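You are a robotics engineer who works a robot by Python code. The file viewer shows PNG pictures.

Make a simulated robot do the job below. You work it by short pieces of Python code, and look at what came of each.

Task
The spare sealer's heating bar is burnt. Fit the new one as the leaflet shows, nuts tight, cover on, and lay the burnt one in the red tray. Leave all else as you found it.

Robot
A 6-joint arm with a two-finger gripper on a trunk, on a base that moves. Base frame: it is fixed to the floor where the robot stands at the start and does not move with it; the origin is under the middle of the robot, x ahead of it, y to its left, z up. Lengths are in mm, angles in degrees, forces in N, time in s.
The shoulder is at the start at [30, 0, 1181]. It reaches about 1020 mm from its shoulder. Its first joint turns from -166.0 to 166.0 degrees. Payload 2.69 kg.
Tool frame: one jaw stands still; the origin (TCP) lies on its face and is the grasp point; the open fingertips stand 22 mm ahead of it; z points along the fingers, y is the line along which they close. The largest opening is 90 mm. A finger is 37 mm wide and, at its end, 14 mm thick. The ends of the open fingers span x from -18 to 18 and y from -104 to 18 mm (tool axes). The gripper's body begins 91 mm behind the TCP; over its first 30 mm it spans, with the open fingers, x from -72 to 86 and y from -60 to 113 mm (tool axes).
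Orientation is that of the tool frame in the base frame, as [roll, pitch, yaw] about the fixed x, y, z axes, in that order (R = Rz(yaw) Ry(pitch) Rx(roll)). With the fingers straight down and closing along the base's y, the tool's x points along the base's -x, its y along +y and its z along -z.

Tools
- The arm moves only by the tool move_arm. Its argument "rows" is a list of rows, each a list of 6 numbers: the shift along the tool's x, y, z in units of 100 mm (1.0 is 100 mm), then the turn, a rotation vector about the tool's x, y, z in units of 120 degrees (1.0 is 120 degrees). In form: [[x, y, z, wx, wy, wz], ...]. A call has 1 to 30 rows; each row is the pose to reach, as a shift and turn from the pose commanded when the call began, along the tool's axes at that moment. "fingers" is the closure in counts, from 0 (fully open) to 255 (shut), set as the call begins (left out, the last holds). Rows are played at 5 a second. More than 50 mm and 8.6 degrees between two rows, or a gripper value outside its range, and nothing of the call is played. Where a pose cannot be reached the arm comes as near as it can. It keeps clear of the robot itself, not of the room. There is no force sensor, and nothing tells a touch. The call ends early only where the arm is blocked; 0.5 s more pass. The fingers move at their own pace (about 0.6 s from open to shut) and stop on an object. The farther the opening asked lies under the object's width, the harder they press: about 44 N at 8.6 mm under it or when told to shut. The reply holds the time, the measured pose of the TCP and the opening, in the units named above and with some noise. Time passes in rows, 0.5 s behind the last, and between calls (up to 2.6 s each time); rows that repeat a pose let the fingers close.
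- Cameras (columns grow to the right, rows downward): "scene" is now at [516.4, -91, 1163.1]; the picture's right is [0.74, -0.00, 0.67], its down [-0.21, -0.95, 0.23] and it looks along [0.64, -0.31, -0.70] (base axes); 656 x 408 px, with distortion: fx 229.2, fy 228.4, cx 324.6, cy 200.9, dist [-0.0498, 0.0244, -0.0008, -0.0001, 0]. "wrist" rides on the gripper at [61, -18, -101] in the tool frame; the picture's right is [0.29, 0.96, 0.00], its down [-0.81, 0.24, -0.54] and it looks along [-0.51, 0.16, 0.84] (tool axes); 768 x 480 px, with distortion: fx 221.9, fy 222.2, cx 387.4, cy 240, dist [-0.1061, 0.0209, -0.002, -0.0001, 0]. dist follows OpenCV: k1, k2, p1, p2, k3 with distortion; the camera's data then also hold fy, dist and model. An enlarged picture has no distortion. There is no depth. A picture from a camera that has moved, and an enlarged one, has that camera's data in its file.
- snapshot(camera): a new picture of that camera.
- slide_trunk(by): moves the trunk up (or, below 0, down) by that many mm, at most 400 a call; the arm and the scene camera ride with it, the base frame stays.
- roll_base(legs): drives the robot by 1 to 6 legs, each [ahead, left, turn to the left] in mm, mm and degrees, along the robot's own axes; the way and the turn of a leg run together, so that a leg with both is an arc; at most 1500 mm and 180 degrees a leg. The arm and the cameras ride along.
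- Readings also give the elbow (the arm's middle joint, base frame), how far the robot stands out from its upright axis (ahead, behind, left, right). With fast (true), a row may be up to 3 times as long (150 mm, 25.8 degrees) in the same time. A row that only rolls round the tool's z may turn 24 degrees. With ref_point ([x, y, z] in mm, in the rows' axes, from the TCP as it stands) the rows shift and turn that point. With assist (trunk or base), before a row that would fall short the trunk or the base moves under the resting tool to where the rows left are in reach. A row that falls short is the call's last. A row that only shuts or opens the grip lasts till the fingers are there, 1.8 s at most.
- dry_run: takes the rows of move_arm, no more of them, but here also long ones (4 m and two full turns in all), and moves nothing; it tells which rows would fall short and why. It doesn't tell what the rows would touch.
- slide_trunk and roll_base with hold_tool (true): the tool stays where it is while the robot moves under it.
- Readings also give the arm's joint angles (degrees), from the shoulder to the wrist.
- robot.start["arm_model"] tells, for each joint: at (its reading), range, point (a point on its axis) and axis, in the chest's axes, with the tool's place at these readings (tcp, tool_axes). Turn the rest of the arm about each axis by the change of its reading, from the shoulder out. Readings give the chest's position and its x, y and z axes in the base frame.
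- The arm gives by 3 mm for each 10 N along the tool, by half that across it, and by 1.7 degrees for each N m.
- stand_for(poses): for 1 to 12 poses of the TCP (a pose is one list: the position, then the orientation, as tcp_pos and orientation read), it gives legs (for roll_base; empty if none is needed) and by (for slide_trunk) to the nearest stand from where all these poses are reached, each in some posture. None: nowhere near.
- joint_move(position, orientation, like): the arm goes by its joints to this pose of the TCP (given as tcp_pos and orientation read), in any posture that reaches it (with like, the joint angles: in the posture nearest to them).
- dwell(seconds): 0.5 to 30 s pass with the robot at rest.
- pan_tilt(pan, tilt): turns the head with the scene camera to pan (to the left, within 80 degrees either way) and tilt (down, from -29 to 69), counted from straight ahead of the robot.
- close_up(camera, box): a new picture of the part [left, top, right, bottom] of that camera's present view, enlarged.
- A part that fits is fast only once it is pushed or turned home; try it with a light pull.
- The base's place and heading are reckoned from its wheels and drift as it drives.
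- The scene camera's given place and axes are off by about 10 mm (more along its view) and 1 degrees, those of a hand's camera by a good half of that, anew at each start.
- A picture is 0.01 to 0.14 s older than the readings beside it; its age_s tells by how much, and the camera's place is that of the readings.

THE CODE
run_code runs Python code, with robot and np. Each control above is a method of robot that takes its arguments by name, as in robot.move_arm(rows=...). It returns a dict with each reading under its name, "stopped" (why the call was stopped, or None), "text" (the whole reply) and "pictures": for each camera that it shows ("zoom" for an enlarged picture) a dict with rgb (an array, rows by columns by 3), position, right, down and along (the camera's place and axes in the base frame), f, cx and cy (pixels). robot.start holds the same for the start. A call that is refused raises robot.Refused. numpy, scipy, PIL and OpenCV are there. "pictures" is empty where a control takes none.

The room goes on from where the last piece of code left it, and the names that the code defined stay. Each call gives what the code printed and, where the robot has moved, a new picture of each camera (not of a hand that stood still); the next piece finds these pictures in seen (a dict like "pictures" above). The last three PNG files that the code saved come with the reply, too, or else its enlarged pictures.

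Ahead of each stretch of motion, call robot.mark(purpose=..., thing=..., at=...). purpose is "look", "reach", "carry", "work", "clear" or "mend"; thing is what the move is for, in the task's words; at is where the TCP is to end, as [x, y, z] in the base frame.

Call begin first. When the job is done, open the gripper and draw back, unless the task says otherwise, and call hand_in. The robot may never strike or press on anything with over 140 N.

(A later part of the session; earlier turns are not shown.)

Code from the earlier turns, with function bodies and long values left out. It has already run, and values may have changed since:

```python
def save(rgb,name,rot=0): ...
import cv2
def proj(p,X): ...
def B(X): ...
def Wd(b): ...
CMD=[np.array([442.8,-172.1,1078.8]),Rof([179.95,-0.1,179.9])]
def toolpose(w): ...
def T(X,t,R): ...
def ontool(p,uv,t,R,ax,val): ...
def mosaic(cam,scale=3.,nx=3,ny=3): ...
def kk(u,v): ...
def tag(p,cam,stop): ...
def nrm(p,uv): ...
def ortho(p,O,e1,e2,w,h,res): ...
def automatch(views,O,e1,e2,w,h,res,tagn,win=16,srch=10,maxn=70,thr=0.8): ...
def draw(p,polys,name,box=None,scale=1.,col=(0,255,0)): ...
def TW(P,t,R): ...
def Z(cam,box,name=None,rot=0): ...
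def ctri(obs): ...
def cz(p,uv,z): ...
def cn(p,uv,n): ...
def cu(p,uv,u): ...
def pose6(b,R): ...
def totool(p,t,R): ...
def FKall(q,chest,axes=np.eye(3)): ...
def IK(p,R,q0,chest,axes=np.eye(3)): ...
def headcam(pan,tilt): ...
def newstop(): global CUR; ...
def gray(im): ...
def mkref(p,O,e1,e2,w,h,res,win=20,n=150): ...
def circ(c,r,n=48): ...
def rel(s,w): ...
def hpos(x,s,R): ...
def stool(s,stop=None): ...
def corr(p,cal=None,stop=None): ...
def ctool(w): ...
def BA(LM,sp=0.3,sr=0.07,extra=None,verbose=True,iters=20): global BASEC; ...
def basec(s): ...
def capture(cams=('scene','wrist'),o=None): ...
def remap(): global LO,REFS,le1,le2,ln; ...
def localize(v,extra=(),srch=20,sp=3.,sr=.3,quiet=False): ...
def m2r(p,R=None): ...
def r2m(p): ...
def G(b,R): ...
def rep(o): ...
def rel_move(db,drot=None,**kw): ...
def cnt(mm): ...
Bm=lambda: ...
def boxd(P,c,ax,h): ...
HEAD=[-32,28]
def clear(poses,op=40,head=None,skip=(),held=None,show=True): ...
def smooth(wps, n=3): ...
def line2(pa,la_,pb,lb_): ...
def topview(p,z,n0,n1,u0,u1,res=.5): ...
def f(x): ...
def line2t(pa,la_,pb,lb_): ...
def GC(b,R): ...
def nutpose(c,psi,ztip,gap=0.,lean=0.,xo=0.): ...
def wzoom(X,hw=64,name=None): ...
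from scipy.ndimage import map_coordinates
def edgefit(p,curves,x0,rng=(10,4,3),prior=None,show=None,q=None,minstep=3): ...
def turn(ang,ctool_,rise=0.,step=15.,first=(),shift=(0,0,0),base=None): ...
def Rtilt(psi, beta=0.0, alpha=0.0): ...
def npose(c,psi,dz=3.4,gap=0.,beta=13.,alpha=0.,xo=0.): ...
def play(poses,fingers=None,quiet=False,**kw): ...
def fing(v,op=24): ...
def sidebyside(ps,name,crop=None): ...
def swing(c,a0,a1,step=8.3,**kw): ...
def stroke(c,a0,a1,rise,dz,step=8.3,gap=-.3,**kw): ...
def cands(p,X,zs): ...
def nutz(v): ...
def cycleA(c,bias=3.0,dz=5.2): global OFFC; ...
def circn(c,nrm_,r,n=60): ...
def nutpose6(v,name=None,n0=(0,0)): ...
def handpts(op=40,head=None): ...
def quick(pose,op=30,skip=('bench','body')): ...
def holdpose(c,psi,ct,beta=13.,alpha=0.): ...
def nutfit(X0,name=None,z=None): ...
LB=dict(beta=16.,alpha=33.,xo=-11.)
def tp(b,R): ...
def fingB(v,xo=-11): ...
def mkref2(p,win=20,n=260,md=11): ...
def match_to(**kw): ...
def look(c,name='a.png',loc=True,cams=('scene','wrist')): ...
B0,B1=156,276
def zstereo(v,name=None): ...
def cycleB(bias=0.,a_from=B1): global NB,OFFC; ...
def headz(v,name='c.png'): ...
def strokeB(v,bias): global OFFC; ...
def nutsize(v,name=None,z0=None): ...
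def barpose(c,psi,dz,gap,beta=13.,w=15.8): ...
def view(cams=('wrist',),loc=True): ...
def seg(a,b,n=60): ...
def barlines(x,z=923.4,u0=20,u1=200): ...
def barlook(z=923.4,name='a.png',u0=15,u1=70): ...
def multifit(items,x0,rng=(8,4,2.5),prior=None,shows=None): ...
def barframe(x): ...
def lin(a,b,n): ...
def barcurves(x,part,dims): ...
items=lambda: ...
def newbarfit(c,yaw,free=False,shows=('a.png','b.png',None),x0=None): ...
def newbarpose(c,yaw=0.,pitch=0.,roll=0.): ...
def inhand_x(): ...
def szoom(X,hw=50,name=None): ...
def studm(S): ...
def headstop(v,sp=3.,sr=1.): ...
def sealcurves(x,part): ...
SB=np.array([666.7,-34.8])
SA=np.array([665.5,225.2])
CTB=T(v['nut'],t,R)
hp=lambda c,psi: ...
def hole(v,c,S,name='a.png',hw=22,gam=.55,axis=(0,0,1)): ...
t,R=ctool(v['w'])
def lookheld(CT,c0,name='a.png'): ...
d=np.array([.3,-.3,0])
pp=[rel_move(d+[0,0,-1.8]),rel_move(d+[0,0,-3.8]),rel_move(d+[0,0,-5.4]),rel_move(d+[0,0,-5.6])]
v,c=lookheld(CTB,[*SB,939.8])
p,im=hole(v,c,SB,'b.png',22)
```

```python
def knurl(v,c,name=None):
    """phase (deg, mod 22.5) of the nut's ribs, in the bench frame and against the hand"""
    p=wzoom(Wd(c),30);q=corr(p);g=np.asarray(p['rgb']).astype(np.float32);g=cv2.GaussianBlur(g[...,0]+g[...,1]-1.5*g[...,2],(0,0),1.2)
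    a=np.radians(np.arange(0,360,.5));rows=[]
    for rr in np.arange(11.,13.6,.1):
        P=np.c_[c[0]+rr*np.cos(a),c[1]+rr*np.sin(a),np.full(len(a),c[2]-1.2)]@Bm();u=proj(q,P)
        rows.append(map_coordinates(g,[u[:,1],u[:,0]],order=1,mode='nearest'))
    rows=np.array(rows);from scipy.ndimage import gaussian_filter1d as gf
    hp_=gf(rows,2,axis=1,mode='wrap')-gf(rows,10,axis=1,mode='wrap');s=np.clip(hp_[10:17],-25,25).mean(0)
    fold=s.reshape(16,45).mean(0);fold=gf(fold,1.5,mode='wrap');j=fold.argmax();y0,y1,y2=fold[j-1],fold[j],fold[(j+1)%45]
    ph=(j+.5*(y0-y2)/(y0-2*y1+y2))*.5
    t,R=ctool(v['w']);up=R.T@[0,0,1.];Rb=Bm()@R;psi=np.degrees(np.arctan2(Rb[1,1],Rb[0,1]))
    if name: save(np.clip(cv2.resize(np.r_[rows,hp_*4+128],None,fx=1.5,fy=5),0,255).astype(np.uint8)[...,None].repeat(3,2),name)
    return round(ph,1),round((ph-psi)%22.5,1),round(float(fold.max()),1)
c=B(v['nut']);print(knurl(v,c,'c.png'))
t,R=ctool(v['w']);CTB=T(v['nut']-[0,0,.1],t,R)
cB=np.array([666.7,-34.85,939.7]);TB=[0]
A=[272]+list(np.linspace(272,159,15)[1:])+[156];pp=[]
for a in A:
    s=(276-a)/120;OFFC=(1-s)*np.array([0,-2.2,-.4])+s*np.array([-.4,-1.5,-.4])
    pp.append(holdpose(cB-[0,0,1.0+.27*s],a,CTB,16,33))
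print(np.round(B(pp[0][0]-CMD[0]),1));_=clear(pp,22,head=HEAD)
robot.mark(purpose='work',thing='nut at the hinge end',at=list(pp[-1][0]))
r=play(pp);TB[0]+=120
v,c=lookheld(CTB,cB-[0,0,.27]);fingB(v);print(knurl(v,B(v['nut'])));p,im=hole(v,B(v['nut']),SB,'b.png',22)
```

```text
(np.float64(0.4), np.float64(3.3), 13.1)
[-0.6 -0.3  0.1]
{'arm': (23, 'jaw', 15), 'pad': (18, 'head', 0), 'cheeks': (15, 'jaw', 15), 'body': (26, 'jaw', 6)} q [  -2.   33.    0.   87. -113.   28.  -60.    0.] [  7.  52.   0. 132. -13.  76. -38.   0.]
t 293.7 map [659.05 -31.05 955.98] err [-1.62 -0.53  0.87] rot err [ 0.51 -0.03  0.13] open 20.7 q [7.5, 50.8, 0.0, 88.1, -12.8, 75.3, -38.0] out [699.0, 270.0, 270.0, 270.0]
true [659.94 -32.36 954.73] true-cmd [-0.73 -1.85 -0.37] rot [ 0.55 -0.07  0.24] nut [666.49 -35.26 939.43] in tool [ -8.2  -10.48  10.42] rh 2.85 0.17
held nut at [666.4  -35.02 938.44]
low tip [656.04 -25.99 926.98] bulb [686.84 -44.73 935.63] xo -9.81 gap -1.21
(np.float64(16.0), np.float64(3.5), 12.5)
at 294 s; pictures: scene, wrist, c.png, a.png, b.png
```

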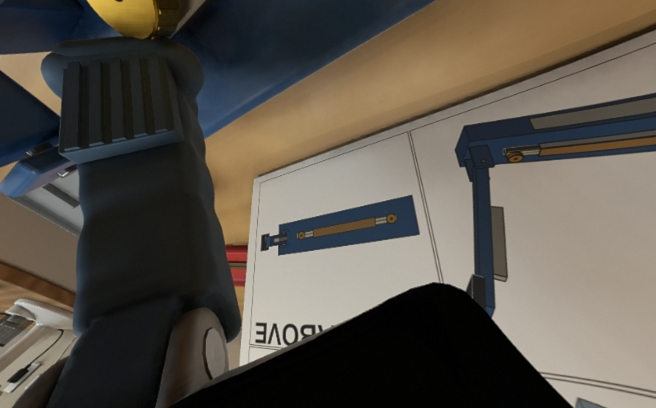

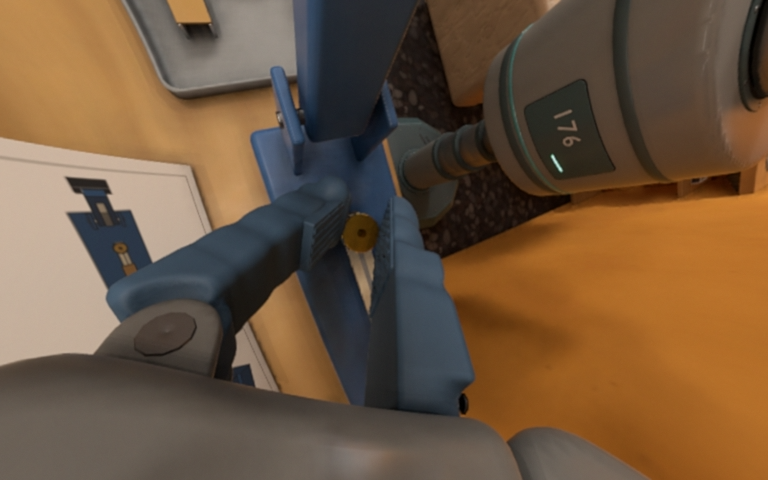

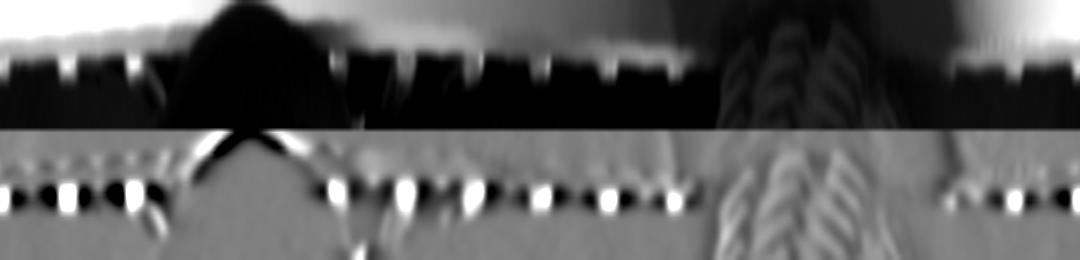

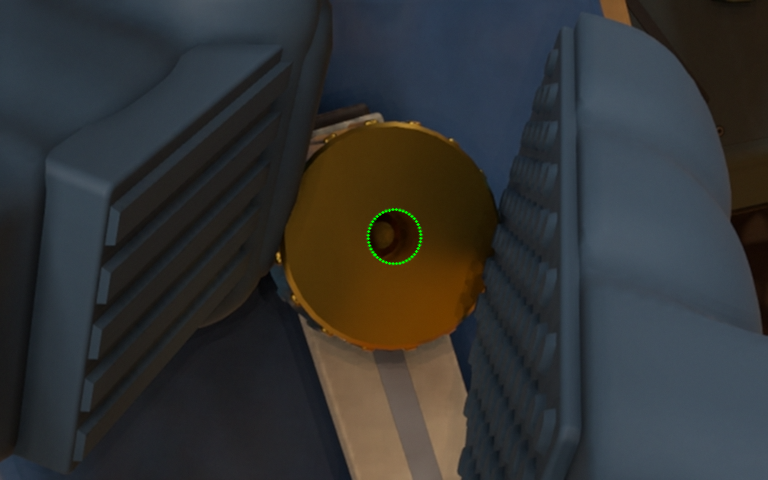

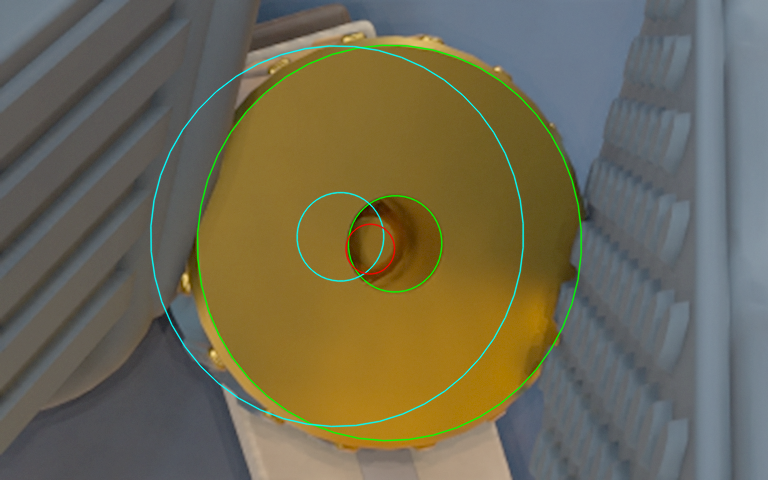

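```python
LB['xo']=-11
def topB(): return max(936.6,939.7-.8*TB[0]/360)
def backB(a_from=B0):
    global OFFC
    c=np.r_[cB[:2],topB()];dz=min(max(c[2]-933.6,3.3),4.6)
    robot.mark(purpose='reach',thing='nut at the hinge end',at=list(npose(c,B1,dz,0,**LB)[0]))
    r=play([rel_move([0,0,.4])]*2,fingers=cnt(25.5),quiet=True)
    OFFC=np.array([-.5,-1.6,-.4])
    pp=[npose(c,a_from+1,dz-1.8,1.5,**LB),npose(c,a_from+6,dz-2.5,2.8,**LB)]
    A=np.linspace(a_from+6,B1-9,int(np.ceil((B1-15-a_from)/8.3))+1)[1:]
    for a in A:
        s=(a-B0)/120;OFFC=(1-s)*np.array([-.5,-1.6,-.4])+s*np.array([0,-2.,-.2]);pp.append(npose(c,a,dz-2.5,2.8,**LB))
    pp+=[npose(c,B1-2.5,dz-.8,1.8,**LB),npose(c,B1,dz,.8,**LB)]
    r=play(pp,fingers=cnt(32.5),quiet=True)
    if r['stopped']: return None
    v=look(c,None);print('open',r['opening'],'knurl',knurl(v,B(v['nut'])));return v
def tightB(v,a1=B0,press=.3,f=13):
    global OFFC
    xo,gap,d,off=fingB(v);c=B(v['nut']);dz=min(max(c[2]-933.6,3.3),4.6)
    if abs(xo+11)>3.5 or gap>4 or abs(d-dz)>3: print('check');return None
    robot.mark(purpose='work',thing='nut at the hinge end',at=list(npose(c,a1,dz,0,**LB)[0]))
    OFFC=off.copy();p1=npose(c,B1,dz,-.3,**LB)
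    if d<2.4 or gap>2.2: play([p1],quiet=True)
    o1=.5*off+.5*np.array([0,-2.,-.2]);OFFC=o1;p1=npose(c,B1,dz,-.3,**LB);pp=[p1,p1]
    A=[B1-4]+list(np.linspace(B1-4,a1+3,int(np.ceil((B1-a1-7)/8.3))+1)[1:])+[a1]
    for a in A:
        s=(B1-a)/120;OFFC=(1-s)*o1+s*np.array([-.6,-1.7,-.4]);pp.append(npose(c-[0,0,press+.27*s],a,dz,-.9,**LB))
    r=play(pp,fingers=cnt(f),quiet=True)
    if r['stopped'] or r['opening']<19: print('open',r['opening']);return None
    TB[0]+=B1-a1
    v=look(np.r_[c[:2],topB()],None);fingB(v);print('open',r['opening'],'turned',TB[0],'knurl',knurl(v,B(v['nut'])));return v
v=backB()
p,im=hole(v,B(v['nut']),SB,'a.png',22)
if v is not None: fingB(v)
```

```text
true [667.81 -44.95 954.25] true-cmd [-0.26 -2.71 -0.46] rot [-0.16  0.08 -0.25] nut [666.53 -34.86 939.43] in tool [ -8.25 -13.19   8.99] rh 2.85 0.18
open 33.0 knurl (np.float64(14.6), np.float64(17.7), 14.9)
low tip [664.4  -51.46 926.46] bulb [665.4  -15.43 935.12] xo -9.88 gap 1.49
at 299 s; pictures: scene, wrist, a.png
```

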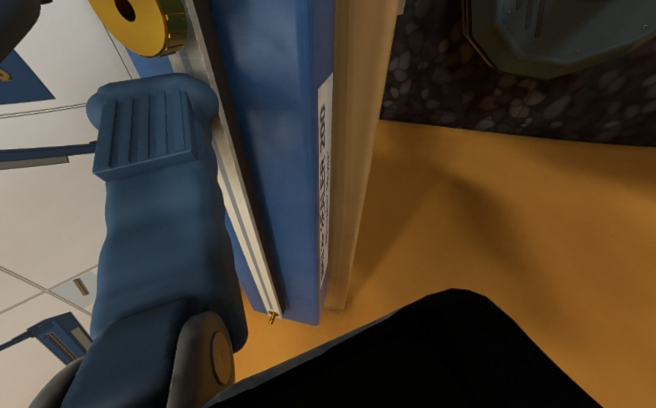

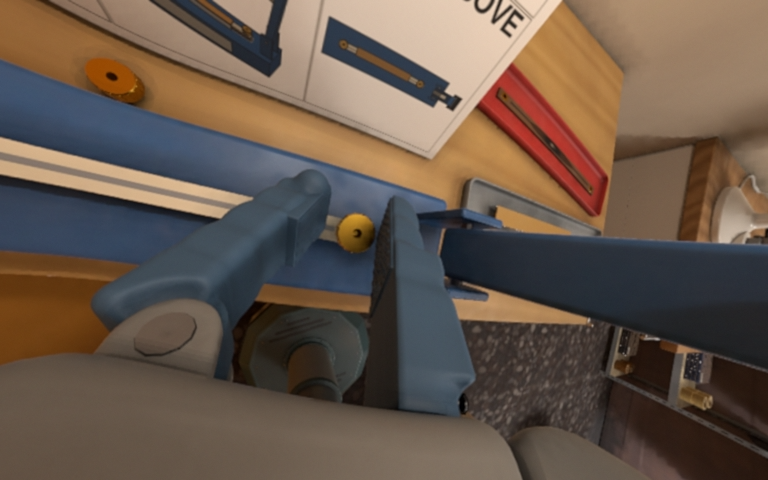

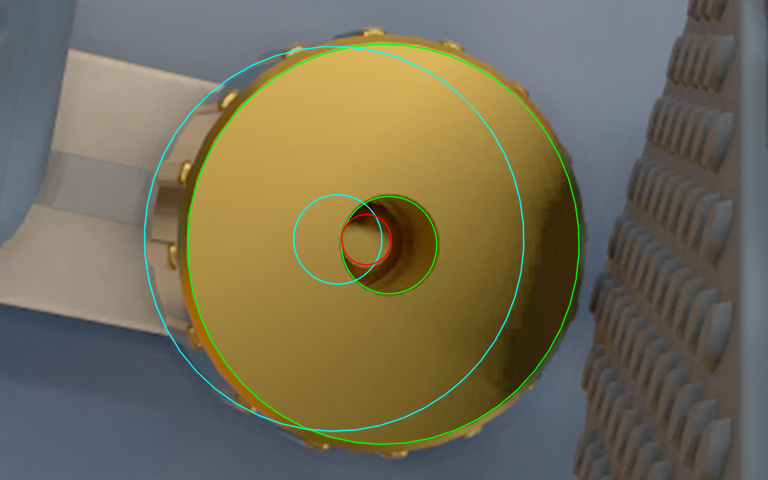

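```python
def depth(v,name=None,d0=None):
    """how far the stud's tip lies under the nut's top, from the wrist camera's look into the hole"""
    X=v['nut'];p=wzoom(X,18);q=corr(p);g=np.log(cv2.GaussianBlur(np.asarray(p['rgb']).astype(np.float32),(0,0),1.2).sum(2)+20)
    u0=proj(q,[X])[0];rp=np.linalg.norm(proj(q,circ(X,2.8,16))-u0,axis=1).min();res=[]
    for d in np.arange(.5,8,.1):
        a=proj(q,circ(X-[0,0,d],1.25,40));b=proj(q,circ(X-[0,0,d],1.8,40));ok=np.linalg.norm(b-u0,axis=1)<rp-4
        s=map_coordinates(g,a[:,::-1].T,order=1)-map_coordinates(g,b[:,::-1].T,order=1)
        res.append((np.abs(s[ok].mean()) if ok.sum()>8 else 0,d))
    sc,d=max(res)
    if name:
        p2=dict(p);p2['rgb']=(np.asarray(p['rgb']).astype(np.float32)/255)**.55*255;draw(p2,[circ(X,2.8),(circ(X-[0,0,d],1.5),(255,0,0))],name,[290,150,490,330],3)
    return round(d,1),round(float(sc),2)
print('depth',depth(v,'a.png'))
v=tightB(v)
v=backB();print('depth',depth(v))
v=tightB(v)
v=backB();print('depth',depth(v,'b.png'))
```

```text
depth (np.float64(5.5), 0.86)
low tip [664.4  -51.46 926.46] bulb [665.4  -15.43 935.12] xo -9.88 gap 1.49
true [660.32 -30.99 953.85] true-cmd [ 0.33 -0.63 -0.48] rot [ 0.51 -0.17  0.39] nut [666.45 -35.42 939.17] in tool [ -6.52 -10.77  10.69] rh 2.85 0.16
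low tip [656.44 -24.65 926.08] bulb [686.72 -44.59 935.7 ] xo -8.13 gap -0.93
open 21.3 turned 240 knurl (np.float64(19.0), np.float64(6.4), 10.9)
true [669.06 -44.49 954.69] true-cmd [ 0.99 -2.26  0.24] rot [-0.13  0.17 -0.08] nut [666.78 -34.87 939.17] in tool [ -9.48 -12.85   9.15] rh 2.86 0.19
open 32.0 knurl (np.float64(19.3), np.float64(22.2), 14.8)
depth (np.float64(4.7), 0.86)
low tip [665.63 -51.   926.9 ] bulb [665.51 -15.08 934.91] xo -11.1 gap 1.15
true [659.27 -32.17 953.54] true-cmd [-0.96 -1.81 -0.52] rot [0.38 0.25 0.19] nut [666.57 -35.31 938.9 ] in tool [ -7.95 -11.1    9.54] rh 2.86 0.23
low tip [655.22 -25.88 925.79] bulb [685.98 -44.79 934.45] xo -9.58 gap -0.58
open 22.6 turned 360 knurl (np.float64(13.8), np.float64(1.4), 15.6)
true [668.54 -44.3  955.08] true-cmd [ 0.48 -2.07  0.9 ] rot [ 0.05  0.45 -0.39] nut [666.93 -34.91 938.9 ] in tool [ -9.29 -12.77  10.15] rh 2.87 0.15
open 32.3 knurl (np.float64(12.2), np.float64(15.3), 15.1)
depth (np.float64(4.7), 0.9)
at 315 s; pictures: scene, wrist, a.png, b.png
```

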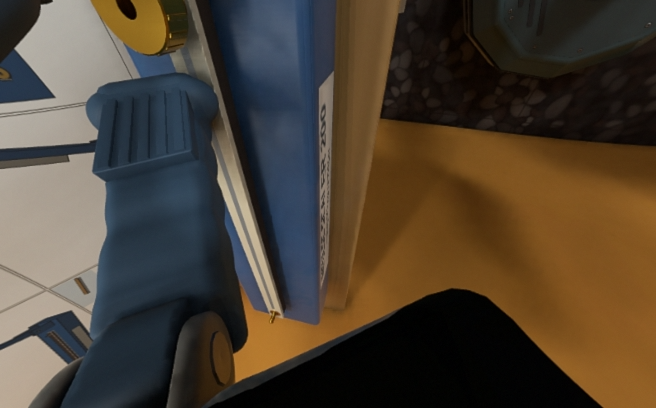

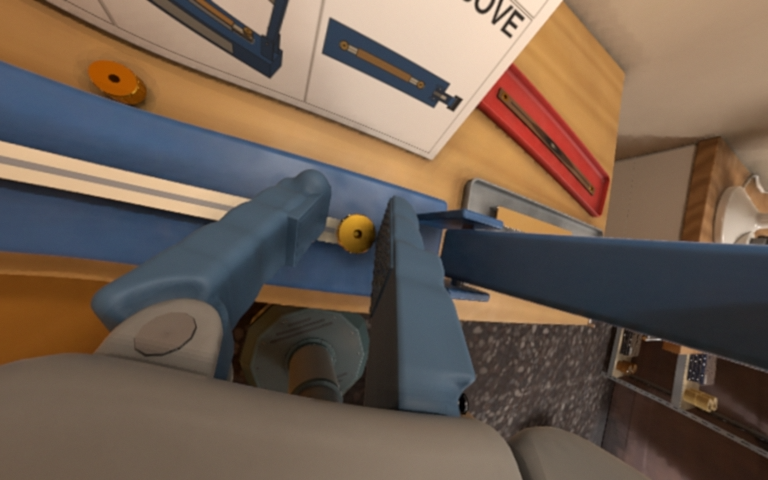

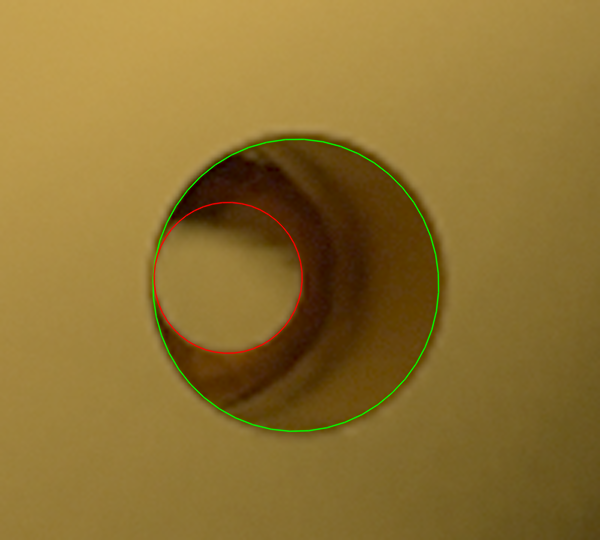

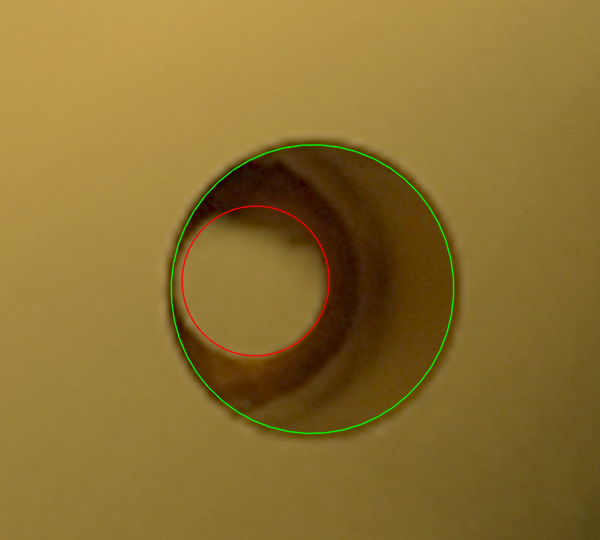

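```python
for i in range(3):
    v=tightB(v)
    if v is None: break
    v=backB()
    if v is None: break
    print('depth',depth(v,'a.png'),'expected',round(topB()-934,1))
```

```text
low tip [664.94 -50.7  927.29] bulb [665.22 -14.8  935.51] xo -10.91 gap 1.06
true [659.8  -31.55 953.36] true-cmd [-0.58 -1.14 -0.44] rot [ 0.1  -0.03  0.01] nut [666.39 -34.74 938.63] in tool [ -7.8  -10.48   9.99] rh 2.85 0.18
low tip [655.9  -25.38 925.55] bulb [686.51 -44.46 934.54] xo -9.43 gap -1.22
open 20.9 turned 480 knurl (np.float64(15.4), np.float64(3.2), 13.1)
true [668.59 -44.88 954.38] true-cmd [ 0.52 -2.65  0.47] rot [0.21 0.34 0.05] nut [666.84 -35.22 938.63] in tool [ -9.14 -12.91   9.72] rh 2.86 0.04
open 32.0 knurl (np.float64(14.5), np.float64(17.2), 14.9)
depth (np.float64(4.2), 1.03) expected 4.6
low tip [665.09 -51.23 926.57] bulb [665.21 -15.34 934.98] xo -10.76 gap 1.19
true [659.81 -30.55 953.33] true-cmd [-0.48  0.16 -0.2 ] rot [0.15 0.12 0.1 ] nut [666.53 -34.41 938.37] in tool [ -7.44 -11.03  10.34] rh 2.85 0.2
low tip [655.83 -24.36 925.54] bulb [686.37 -43.68 934.62] xo -9.07 gap -0.66
open 21.8 turned 600 knurl (np.float64(6.4), np.float64(16.6), 12.3)
true [667.05 -43.4  954.55] true-cmd [-1.01 -1.17  0.91] rot [-0.04  0.09 -0.33] nut [666.82 -34.78 938.37] in tool [ -8.27 -12.11  11.01] rh 2.86 0.2
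open 32.0 knurl (np.float64(5.9), np.float64(9.0), 15.5)
depth (np.float64(4.1), 1.18) expected 4.4
low tip [663.63 -49.85 926.75] bulb [664.67 -13.85 935.47] xo -9.9 gap 0.41
true [659.84 -32.23 953.31] true-cmd [-0.43 -1.96  0.05] rot [0.23 0.07 0.46] nut [666.7  -34.57 938.1 ] in tool [ -8.74 -10.42   9.95] rh 2.85 0.12
low tip [655.84 -26.04 925.53] bulb [686.92 -44.17 933.91] xo -10.37 gap -1.28
open 20.8 turned 720 knurl (np.float64(14.1), np.float64(1.5), 12.3)
true [668.44 -44.8  954.71] true-cmd [ 0.38 -2.59  1.22] rot [ 0.05  0.47 -0.31] nut [666.83 -34.87 938.1 ] in tool [ -9.46 -13.4   10.39] rh 2.86 0.15
open 32.1 knurl (np.float64(12.1), np.float64(15.1), 15.2)
depth (np.float64(3.8), 1.24) expected 4.1
at 341 s; pictures: scene, wrist, a.png
```

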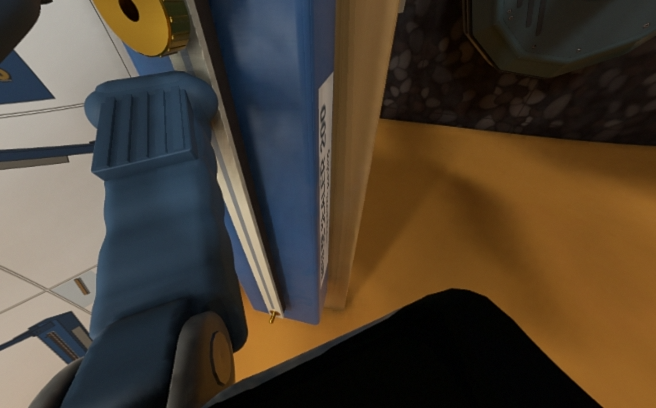

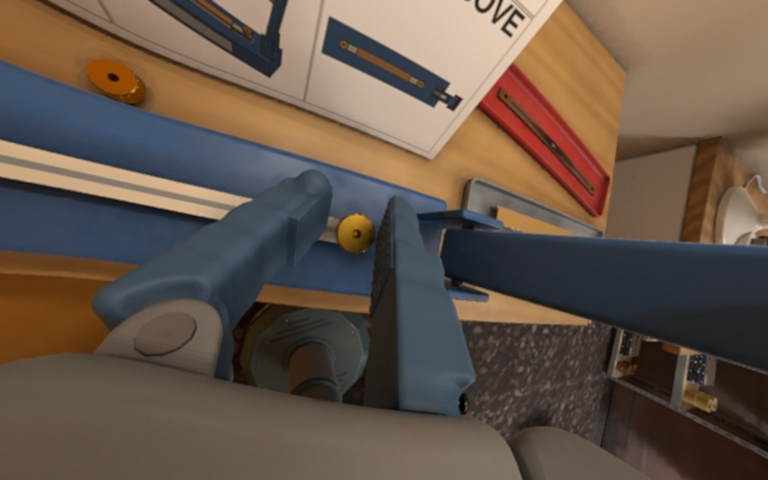

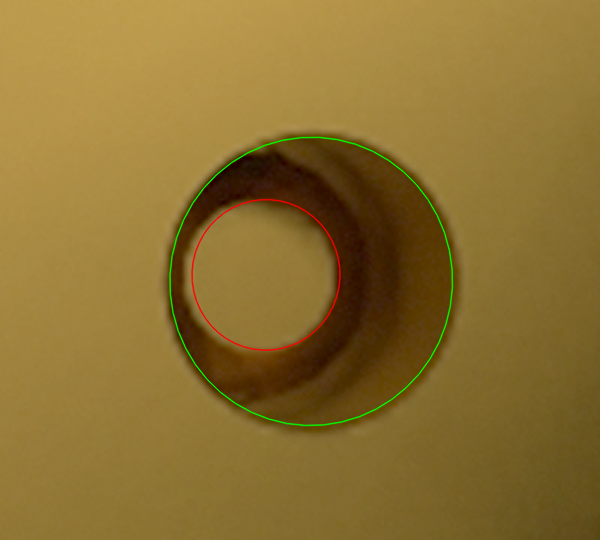

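```python
for i in range(3):
    v=tightB(v)
    if v is None: break
    v=backB()
    if v is None: break
    print('depth',depth(v,'a.png'),'expected',round(topB()-934,1))
_=Z('scene',[120,0,260,88],'b.png')
```

```text
low tip [664.84 -51.21 926.92] bulb [664.93 -15.32 935.06] xo -11.07 gap 1.69
true [660.32 -31.14 953.08] true-cmd [ 0.01 -0.76 -0.01] rot [0.32 0.06 0.35] nut [666.6  -34.92 937.83] in tool [ -7.44 -10.71  10.78] rh 2.85 0.14
low tip [656.34 -24.89 925.31] bulb [686.95 -44.1  934.37] xo -9.06 gap -0.99
open 21.3 turned 840 knurl (np.float64(18.6), np.float64(6.0), 12.8)
true [669.44 -43.6  955.75] true-cmd [ 1.39 -1.45  2.27] rot [-0.03  0.46 -0.24] nut [667.03 -35.21 937.83] in tool [-10.96 -12.19  11.35] rh 2.88 0.16
open 32.0 knurl (np.float64(18.3), np.float64(21.3), 13.8)
depth (np.float64(3.6), 1.29) expected 3.8
low tip [665.85 -50.05 927.97] bulb [664.65 -14.27 935.25] xo -12.57 gap 0.48
true [658.89 -32.15 952.99] true-cmd [-1.67 -1.41 -0.11] rot [-0.21  0.16  0.39] nut [666.62 -34.42 937.57] in tool [ -9.3  -11.1    9.65] rh 2.83 0.22
low tip [654.85 -26.16 925.17] bulb [686.13 -43.82 933.32] xo -10.95 gap -0.6
open 22.4 turned 960 knurl (np.float64(12.4), np.float64(22.5), 14.5)
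true [669.15 -44.84 954.69] true-cmd [ 1.1  -2.76  1.21] rot [ 0.36  0.22 -0.21] nut [666.9  -35.09 937.57] in tool [-10.36 -13.22  10.53] rh 2.86 0.17
open 31.7 knurl (np.float64(10.2), np.float64(13.2), 15.4)
depth (np.float64(3.5), 1.36) expected 3.6
low tip [665.67 -51.1  926.85] bulb [664.91 -15.33 934.69] xo -11.99 gap 1.5
true [659.84 -32.13 952.38] true-cmd [-0.65 -1.48 -0.71] rot [ 0.28  0.1  -0.  ] nut [666.56 -34.73 937.3 ] in tool [ -8.46 -10.4    9.98] rh 2.84 0.12
low tip [655.88 -25.88 924.61] bulb [686.73 -44.49 933.11] xo -10.08 gap -1.29
open 20.9 turned 1080 knurl (np.float64(15.1), np.float64(3.0), 12.7)
true [669.2  -43.76 954.46] true-cmd [ 1.16 -1.74  0.98] rot [ 0.07  0.05 -0.16] nut [666.77 -35.06 937.3 ] in tool [-10.63 -12.28  10.6 ] rh 2.85 0.17
open 31.9 knurl (np.float64(12.9), np.float64(15.9), 16.0)
depth (np.float64(3.2), 1.32) expected 3.3
at 367 s; pictures: scene, wrist, a.png, b.png
```

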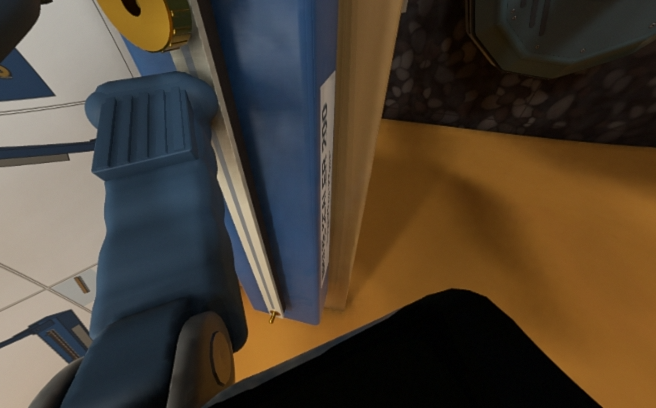

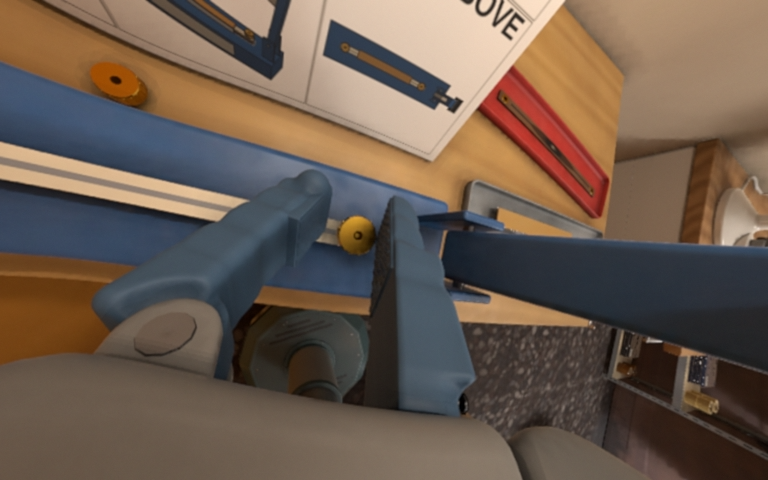

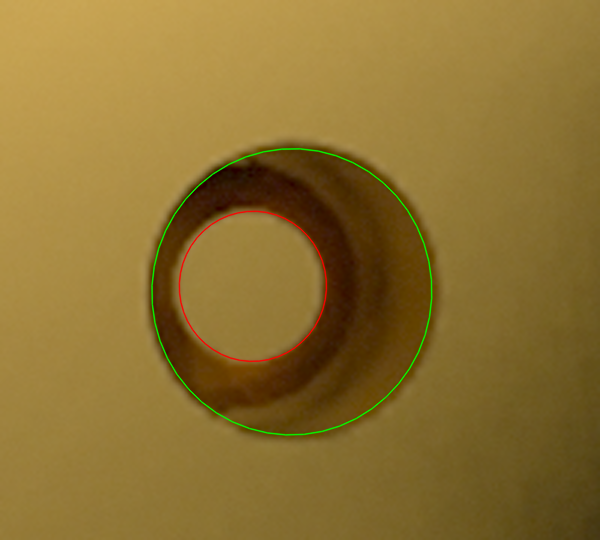

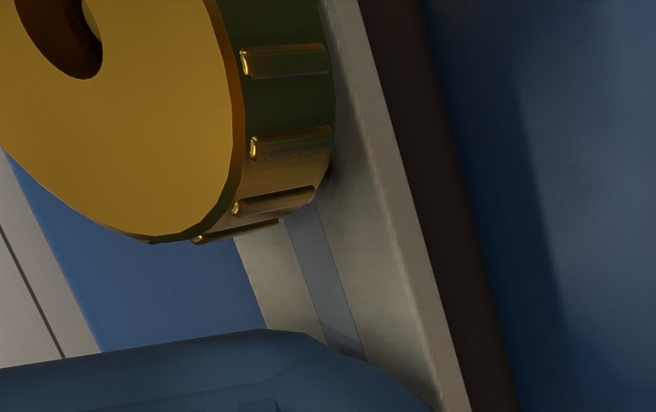

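```python
v=tightB(v,f=19)
if v is not None:
    v=backB();print('depth',depth(v,'a.png'),'expected',round(topB()-934,1))
```

```text
low tip [665.82 -50.16 926.64] bulb [664.77 -14.37 934.15] xo -12.26 gap 0.57
true [659.65 -32.57 953.25] true-cmd [-0.76 -1.93  0.16] rot [ 0.38 -0.09  0.57] nut [666.4  -35.45 937.03] in tool [ -8.77 -10.83  11.08] rh 2.84 0.2
low tip [655.72 -26.3  925.48] bulb [686.82 -44.39 933.88] xo -10.39 gap -0.87
open 21.3 turned 1200 knurl (np.float64(19.2), np.float64(6.4), 12.6)
true [668.43 -45.   955.17] true-cmd [ 0.39 -3.04  1.69] rot [ 0.12  0.4  -0.04] nut [666.99 -35.37 937.03] in tool [-10.15 -13.45  11.82] rh 2.86 0.12
open 32.0 knurl (np.float64(18.7), np.float64(21.5), 15.4)
depth (np.float64(3.3), 1.36) expected 3.0
at 375 s; pictures: scene, wrist, a.png
```

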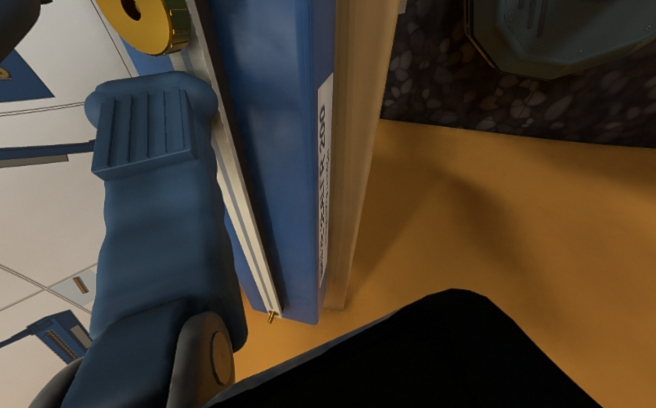

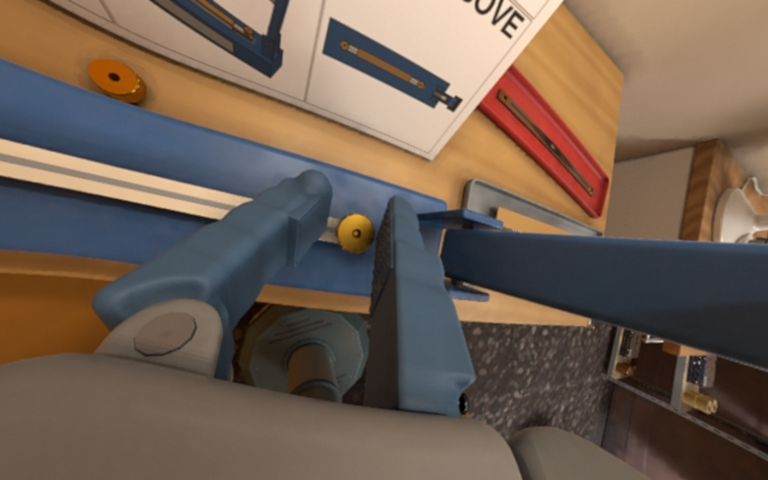

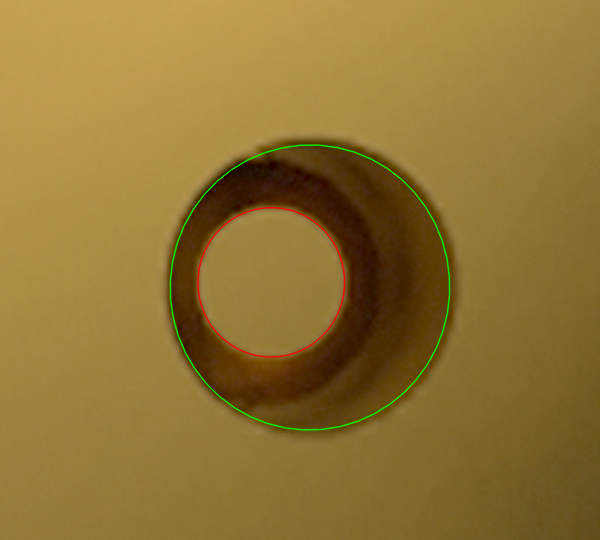

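```python
ST={}
def gripB(v,f):
    global OFFC
    xo,gap,d,off=fingB(v);c=B(v['nut']);dz=3.5
    robot.mark(purpose='work',thing='nut at the hinge end',at=list(npose(c,B0,dz,0,**LB)[0]))
    o1=.5*off+.5*np.array([0,-2.,0.]);ST.update(c=c,o1=o1,a=B1,dz=dz);OFFC=o1
    p1=npose(c,B1,dz,-.3,**LB);return [p1,p1,p1]
def segB(a1,pre=(),f=None,name=None):
    global OFFC
    a0=ST['a'];pp=list(pre);n=int(np.ceil((a0-a1)/8.3-1e-6))
    for a in np.linspace(a0,a1,n+1)[1:]:
        s=(B1-a)/120;OFFC=(1-s)*ST['o1']+s*np.array([-.6,-1.7,-.2]);pp.append(npose(ST['c']-[0,0,.2+.27*s],a,ST['dz'],-.9,**LB))
    r=play(pp,fingers=None if f is None else cnt(f),quiet=True);TB[0]+=a0-a1;ST['a']=a1
    v=look(np.r_[ST['c'][:2],topB()],None);print('psi',a1,'open',r['opening'],'turned',TB[0],'knurl',knurl(v,B(v['nut'])),'depth',depth(v))
    if name: sealer_overlay(v,name)
    return v
def sealer_overlay(v,name):
    w=robot.snapshot(camera='wrist')['pictures']['wrist']|dict(cam='wrist',stop=v['name'])
    ya=np.arctan2(SB[0]-SA[0],260);F=lambda a,b,z:Wd([SB[0]+a*np.cos(ya)-b*np.sin(ya),SB[1]+a*np.sin(ya)+b*np.cos(ya),z])
    L=lambda p,q:np.array([F(*(np.array(p)*(1-s)+np.array(q)*s)) for s in np.linspace(0,1,40)])
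    draw(w,[L((45,-83,908.6),(45,311,908.6)),L((-45,-83,908.6),(-45,311,908.6)),L((0,15,923.4),(0,245,923.4))],name,scale=1.5)
pre=gripB(v,17)
v=segB(242.25,pre,17)
v=segB(208.5,name='a.png')
```

```text
low tip [664.89 -51.39 927.37] bulb [664.23 -15.56 935.18] xo -11.77 gap 1.74
true [662.81 -41.46 951.76] true-cmd [-1.07 -1.67 -0.61] rot [-0.01 -0.03 -0.13] nut [666.87 -34.46 936.96] in tool [ -7.81 -11.24   9.86] rh 2.82 0.14
psi 242.25 open 22.4 turned 1233.75 knurl (np.float64(8.7), np.float64(0.5), 11.7) depth (np.float64(3.1), 1.17)
true [658.99 -37.76 952.04] true-cmd [-1.91 -0.61 -0.55] rot [-0.33 -0.09  0.23] nut [666.23 -34.35 936.88] in tool [ -7.92 -11.26  10.21] rh 2.83 0.22
psi 208.5 open 22.4 turned 1267.5 knurl (np.float64(20.7), np.float64(0.9), 14.5) depth (np.float64(2.8), 0.91)
at 379 s; pictures: scene, wrist, a.png
```

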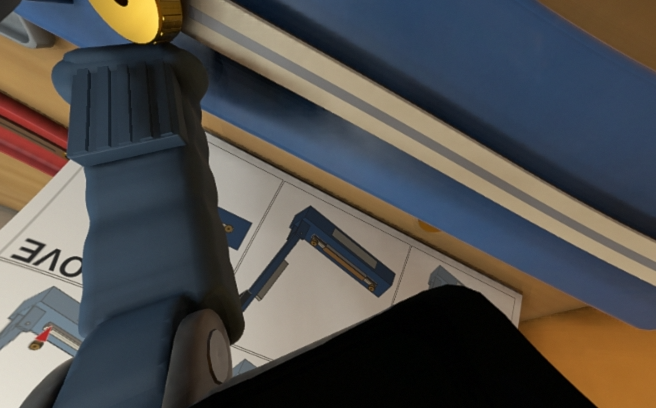

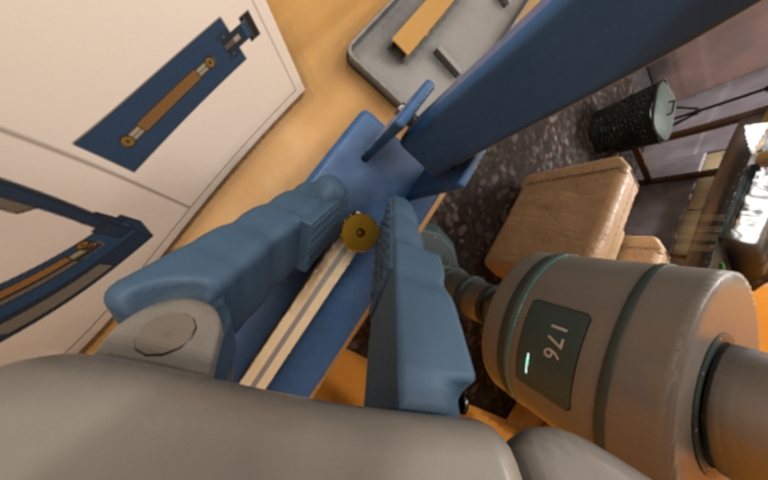

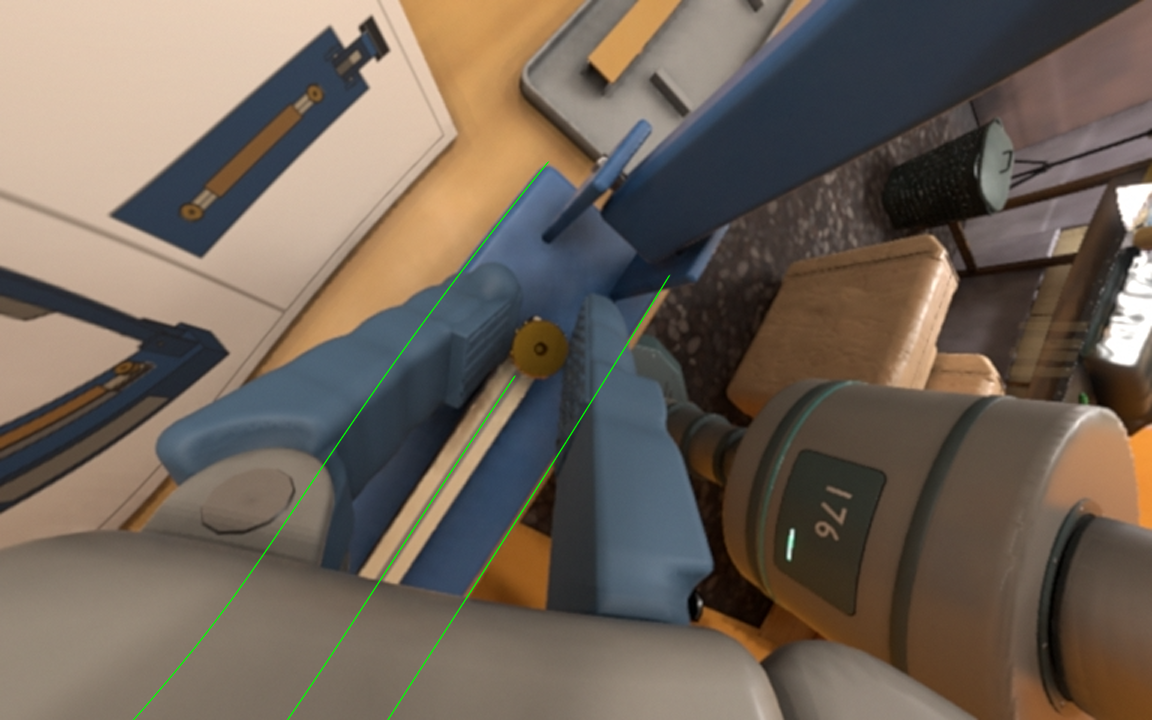

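```python
v=segB(178)
v=segB(156,name='a.png')
```

```text
true [658.33 -34.96 951.32] true-cmd [-1.7  -1.35 -1.46] rot [ 0.33 -0.35  0.64] nut [666.55 -35.51 936.82] in tool [ -7.56 -11.26   9.72] rh 2.79 0.31
psi 178 open 22.4 turned 1298.0 knurl (np.float64(12.6), np.float64(0.2), 10.3) depth (np.float64(2.9), 0.79)
true [659.67 -31.55 952.59] true-cmd [-1.02 -0.57 -0.34] rot [0.22 0.18 0.25] nut [666.57 -34.99 936.77] in tool [ -8.25 -11.18  10.8 ] rh 2.83 0.19
psi 156 open 22.4 turned 1320.0 knurl (np.float64(13.9), np.float64(1.5), 14.6) depth (np.float64(2.7), 0.81)
at 381 s; pictures: scene, wrist, a.png
```

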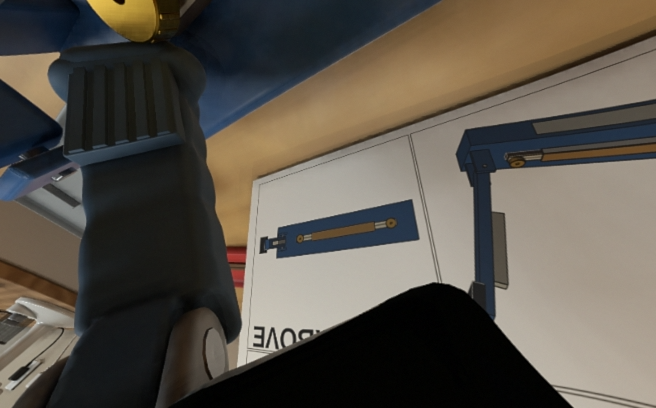

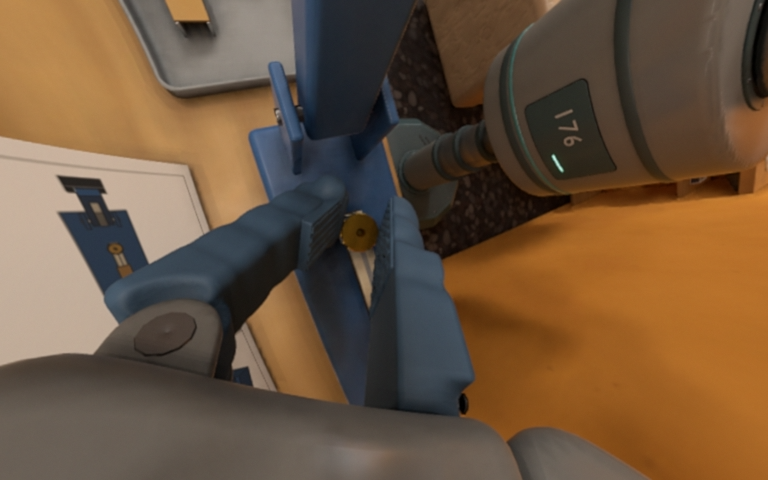

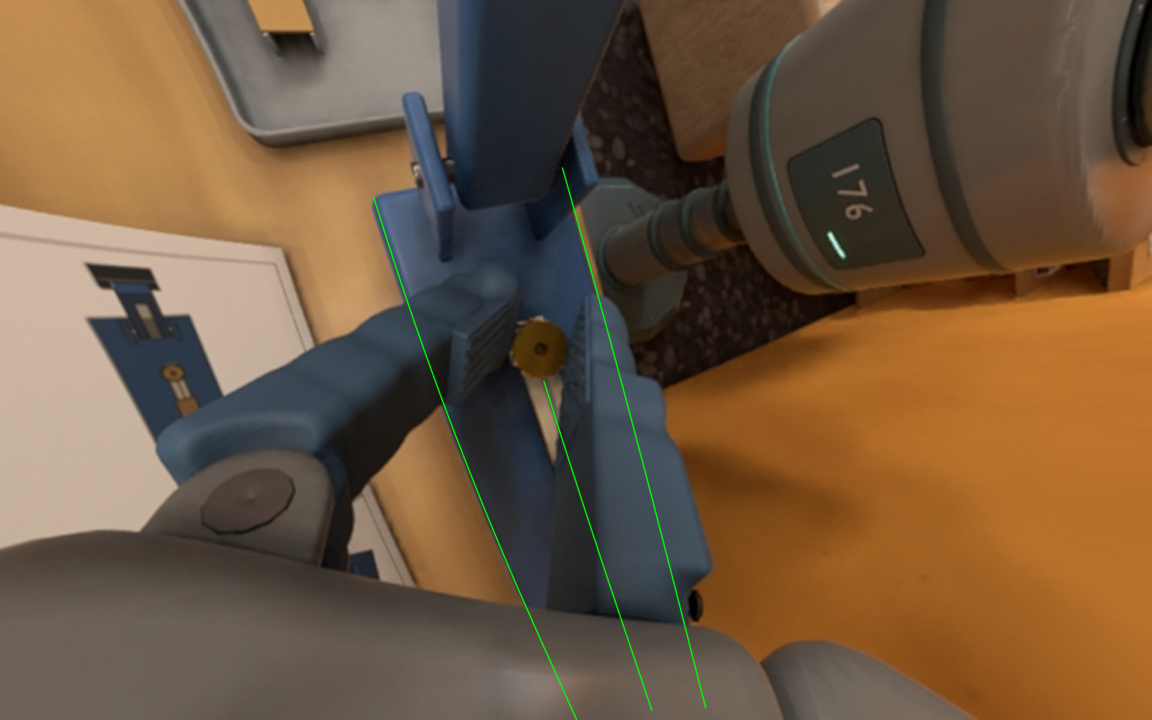

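```python
v=backB();print('depth',depth(v))
pre=gripB(v,16)
v=segB(251,pre,16)
k0=knurl(v,B(v['nut']))
v=segB(221,name='a.png')
```

```text
true [667.91 -43.94 956.  ] true-cmd [-0.13 -2.01  2.65] rot [ 0.22  0.9  -0.43] nut [667.08 -35.02 936.77] in tool [-10.22 -13.01  13.27] rh 2.87 0.14
open 32.5 knurl (np.float64(1.8), np.float64(4.9), 14.7)
depth (np.float64(2.8), 1.33)
low tip [664.08 -50.25 928.22] bulb [663.69 -14.44 936.06] xo -11.81 gap 1.29
true [663.59 -41.19 952.22] true-cmd [-1.58 -0.99  0.55] rot [-0.19 -0.09 -0.07] nut [666.72 -34.48 936.71] in tool [ -7.83 -10.81  10.83] rh 2.82 0.18
psi 251 open 21.3 turned 1345.0 knurl (np.float64(0.4), np.float64(5.9), 14.0) depth (np.float64(3.0), 1.23)
true [660.27 -38.89 952.33] true-cmd [-1.76 -0.61  0.35] rot [-0.08  0.07 -0.03] nut [666.27 -34.68 936.64] in tool [ -7.9  -10.77  11.02] rh 2.84 0.16
psi 221 open 21.3 turned 1375.0 knurl (np.float64(15.0), np.float64(5.4), 12.3) depth (np.float64(2.7), 0.99)
at 388 s; pictures: scene, wrist, a.png
```

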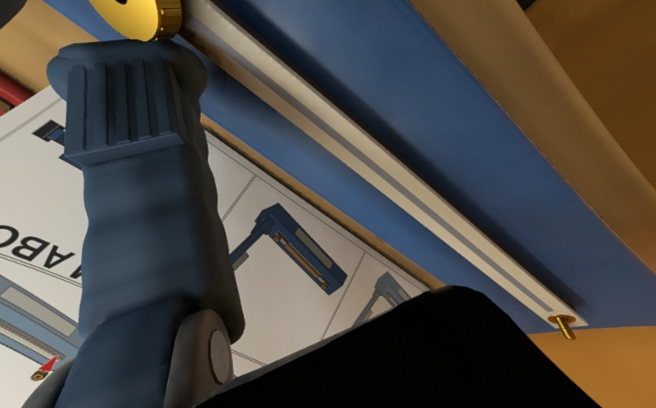

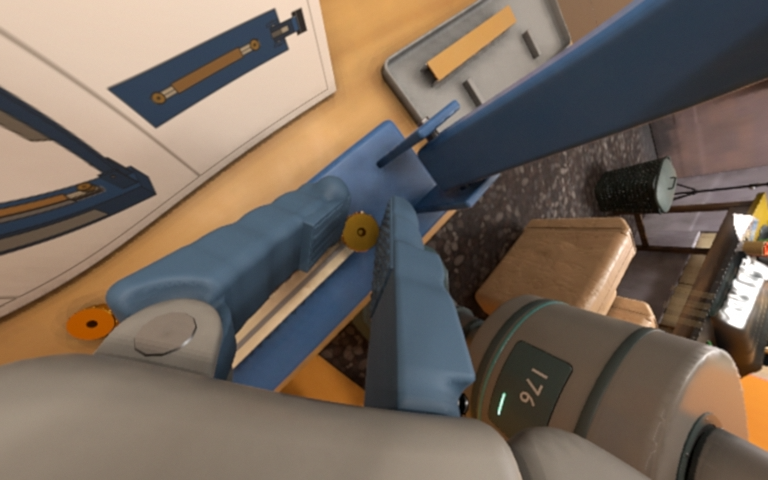

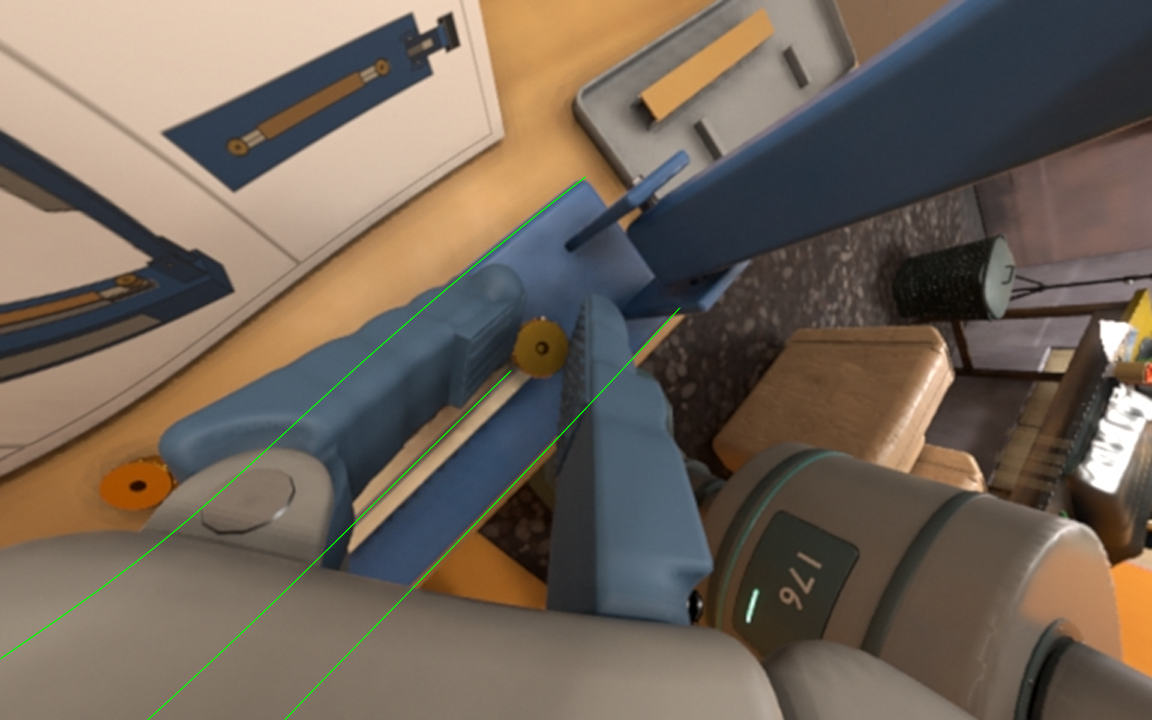

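```python
def lag(v,k0):
    k=knurl(v,B(v['nut']));return (k[1]-k0[1]+11.25)%22.5-11.25
k0=knurl(v,B(v['nut']))
v=segB(191,name='a.png');print('lag',lag(v,k0))
if abs(lag(v,k0))<2.5:
    v=segB(161,name='a.png');print('lag',lag(v,k0))
```

```text
true [659.29 -36.11 951.87] true-cmd [-1.03 -1.13 -0.42] rot [ 0.13 -0.05  0.21] nut [666.71 -35.44 936.6 ] in tool [ -7.64 -10.76  10.71] rh 2.81 0.21
psi 191 open 20.8 turned 1405.0 knurl (np.float64(8.6), np.float64(6.2), 13.7) depth (np.float64(2.8), 0.85)
lag 0.8999999999999986
true [659.9  -32.16 952.6 ] true-cmd [-0.64 -0.93 -0.01] rot [0.2  0.03 0.38] nut [666.46 -35.18 936.6 ] in tool [ -8.02 -10.74  11.33] rh 2.83 0.13
psi 161 open 20.8 turned 1435.0 knurl (np.float64(0.4), np.float64(5.4), 13.0) depth (np.float64(2.6), 0.8)
lag -0.10000000000000142
at 391 s; pictures: scene, wrist, a.png
```

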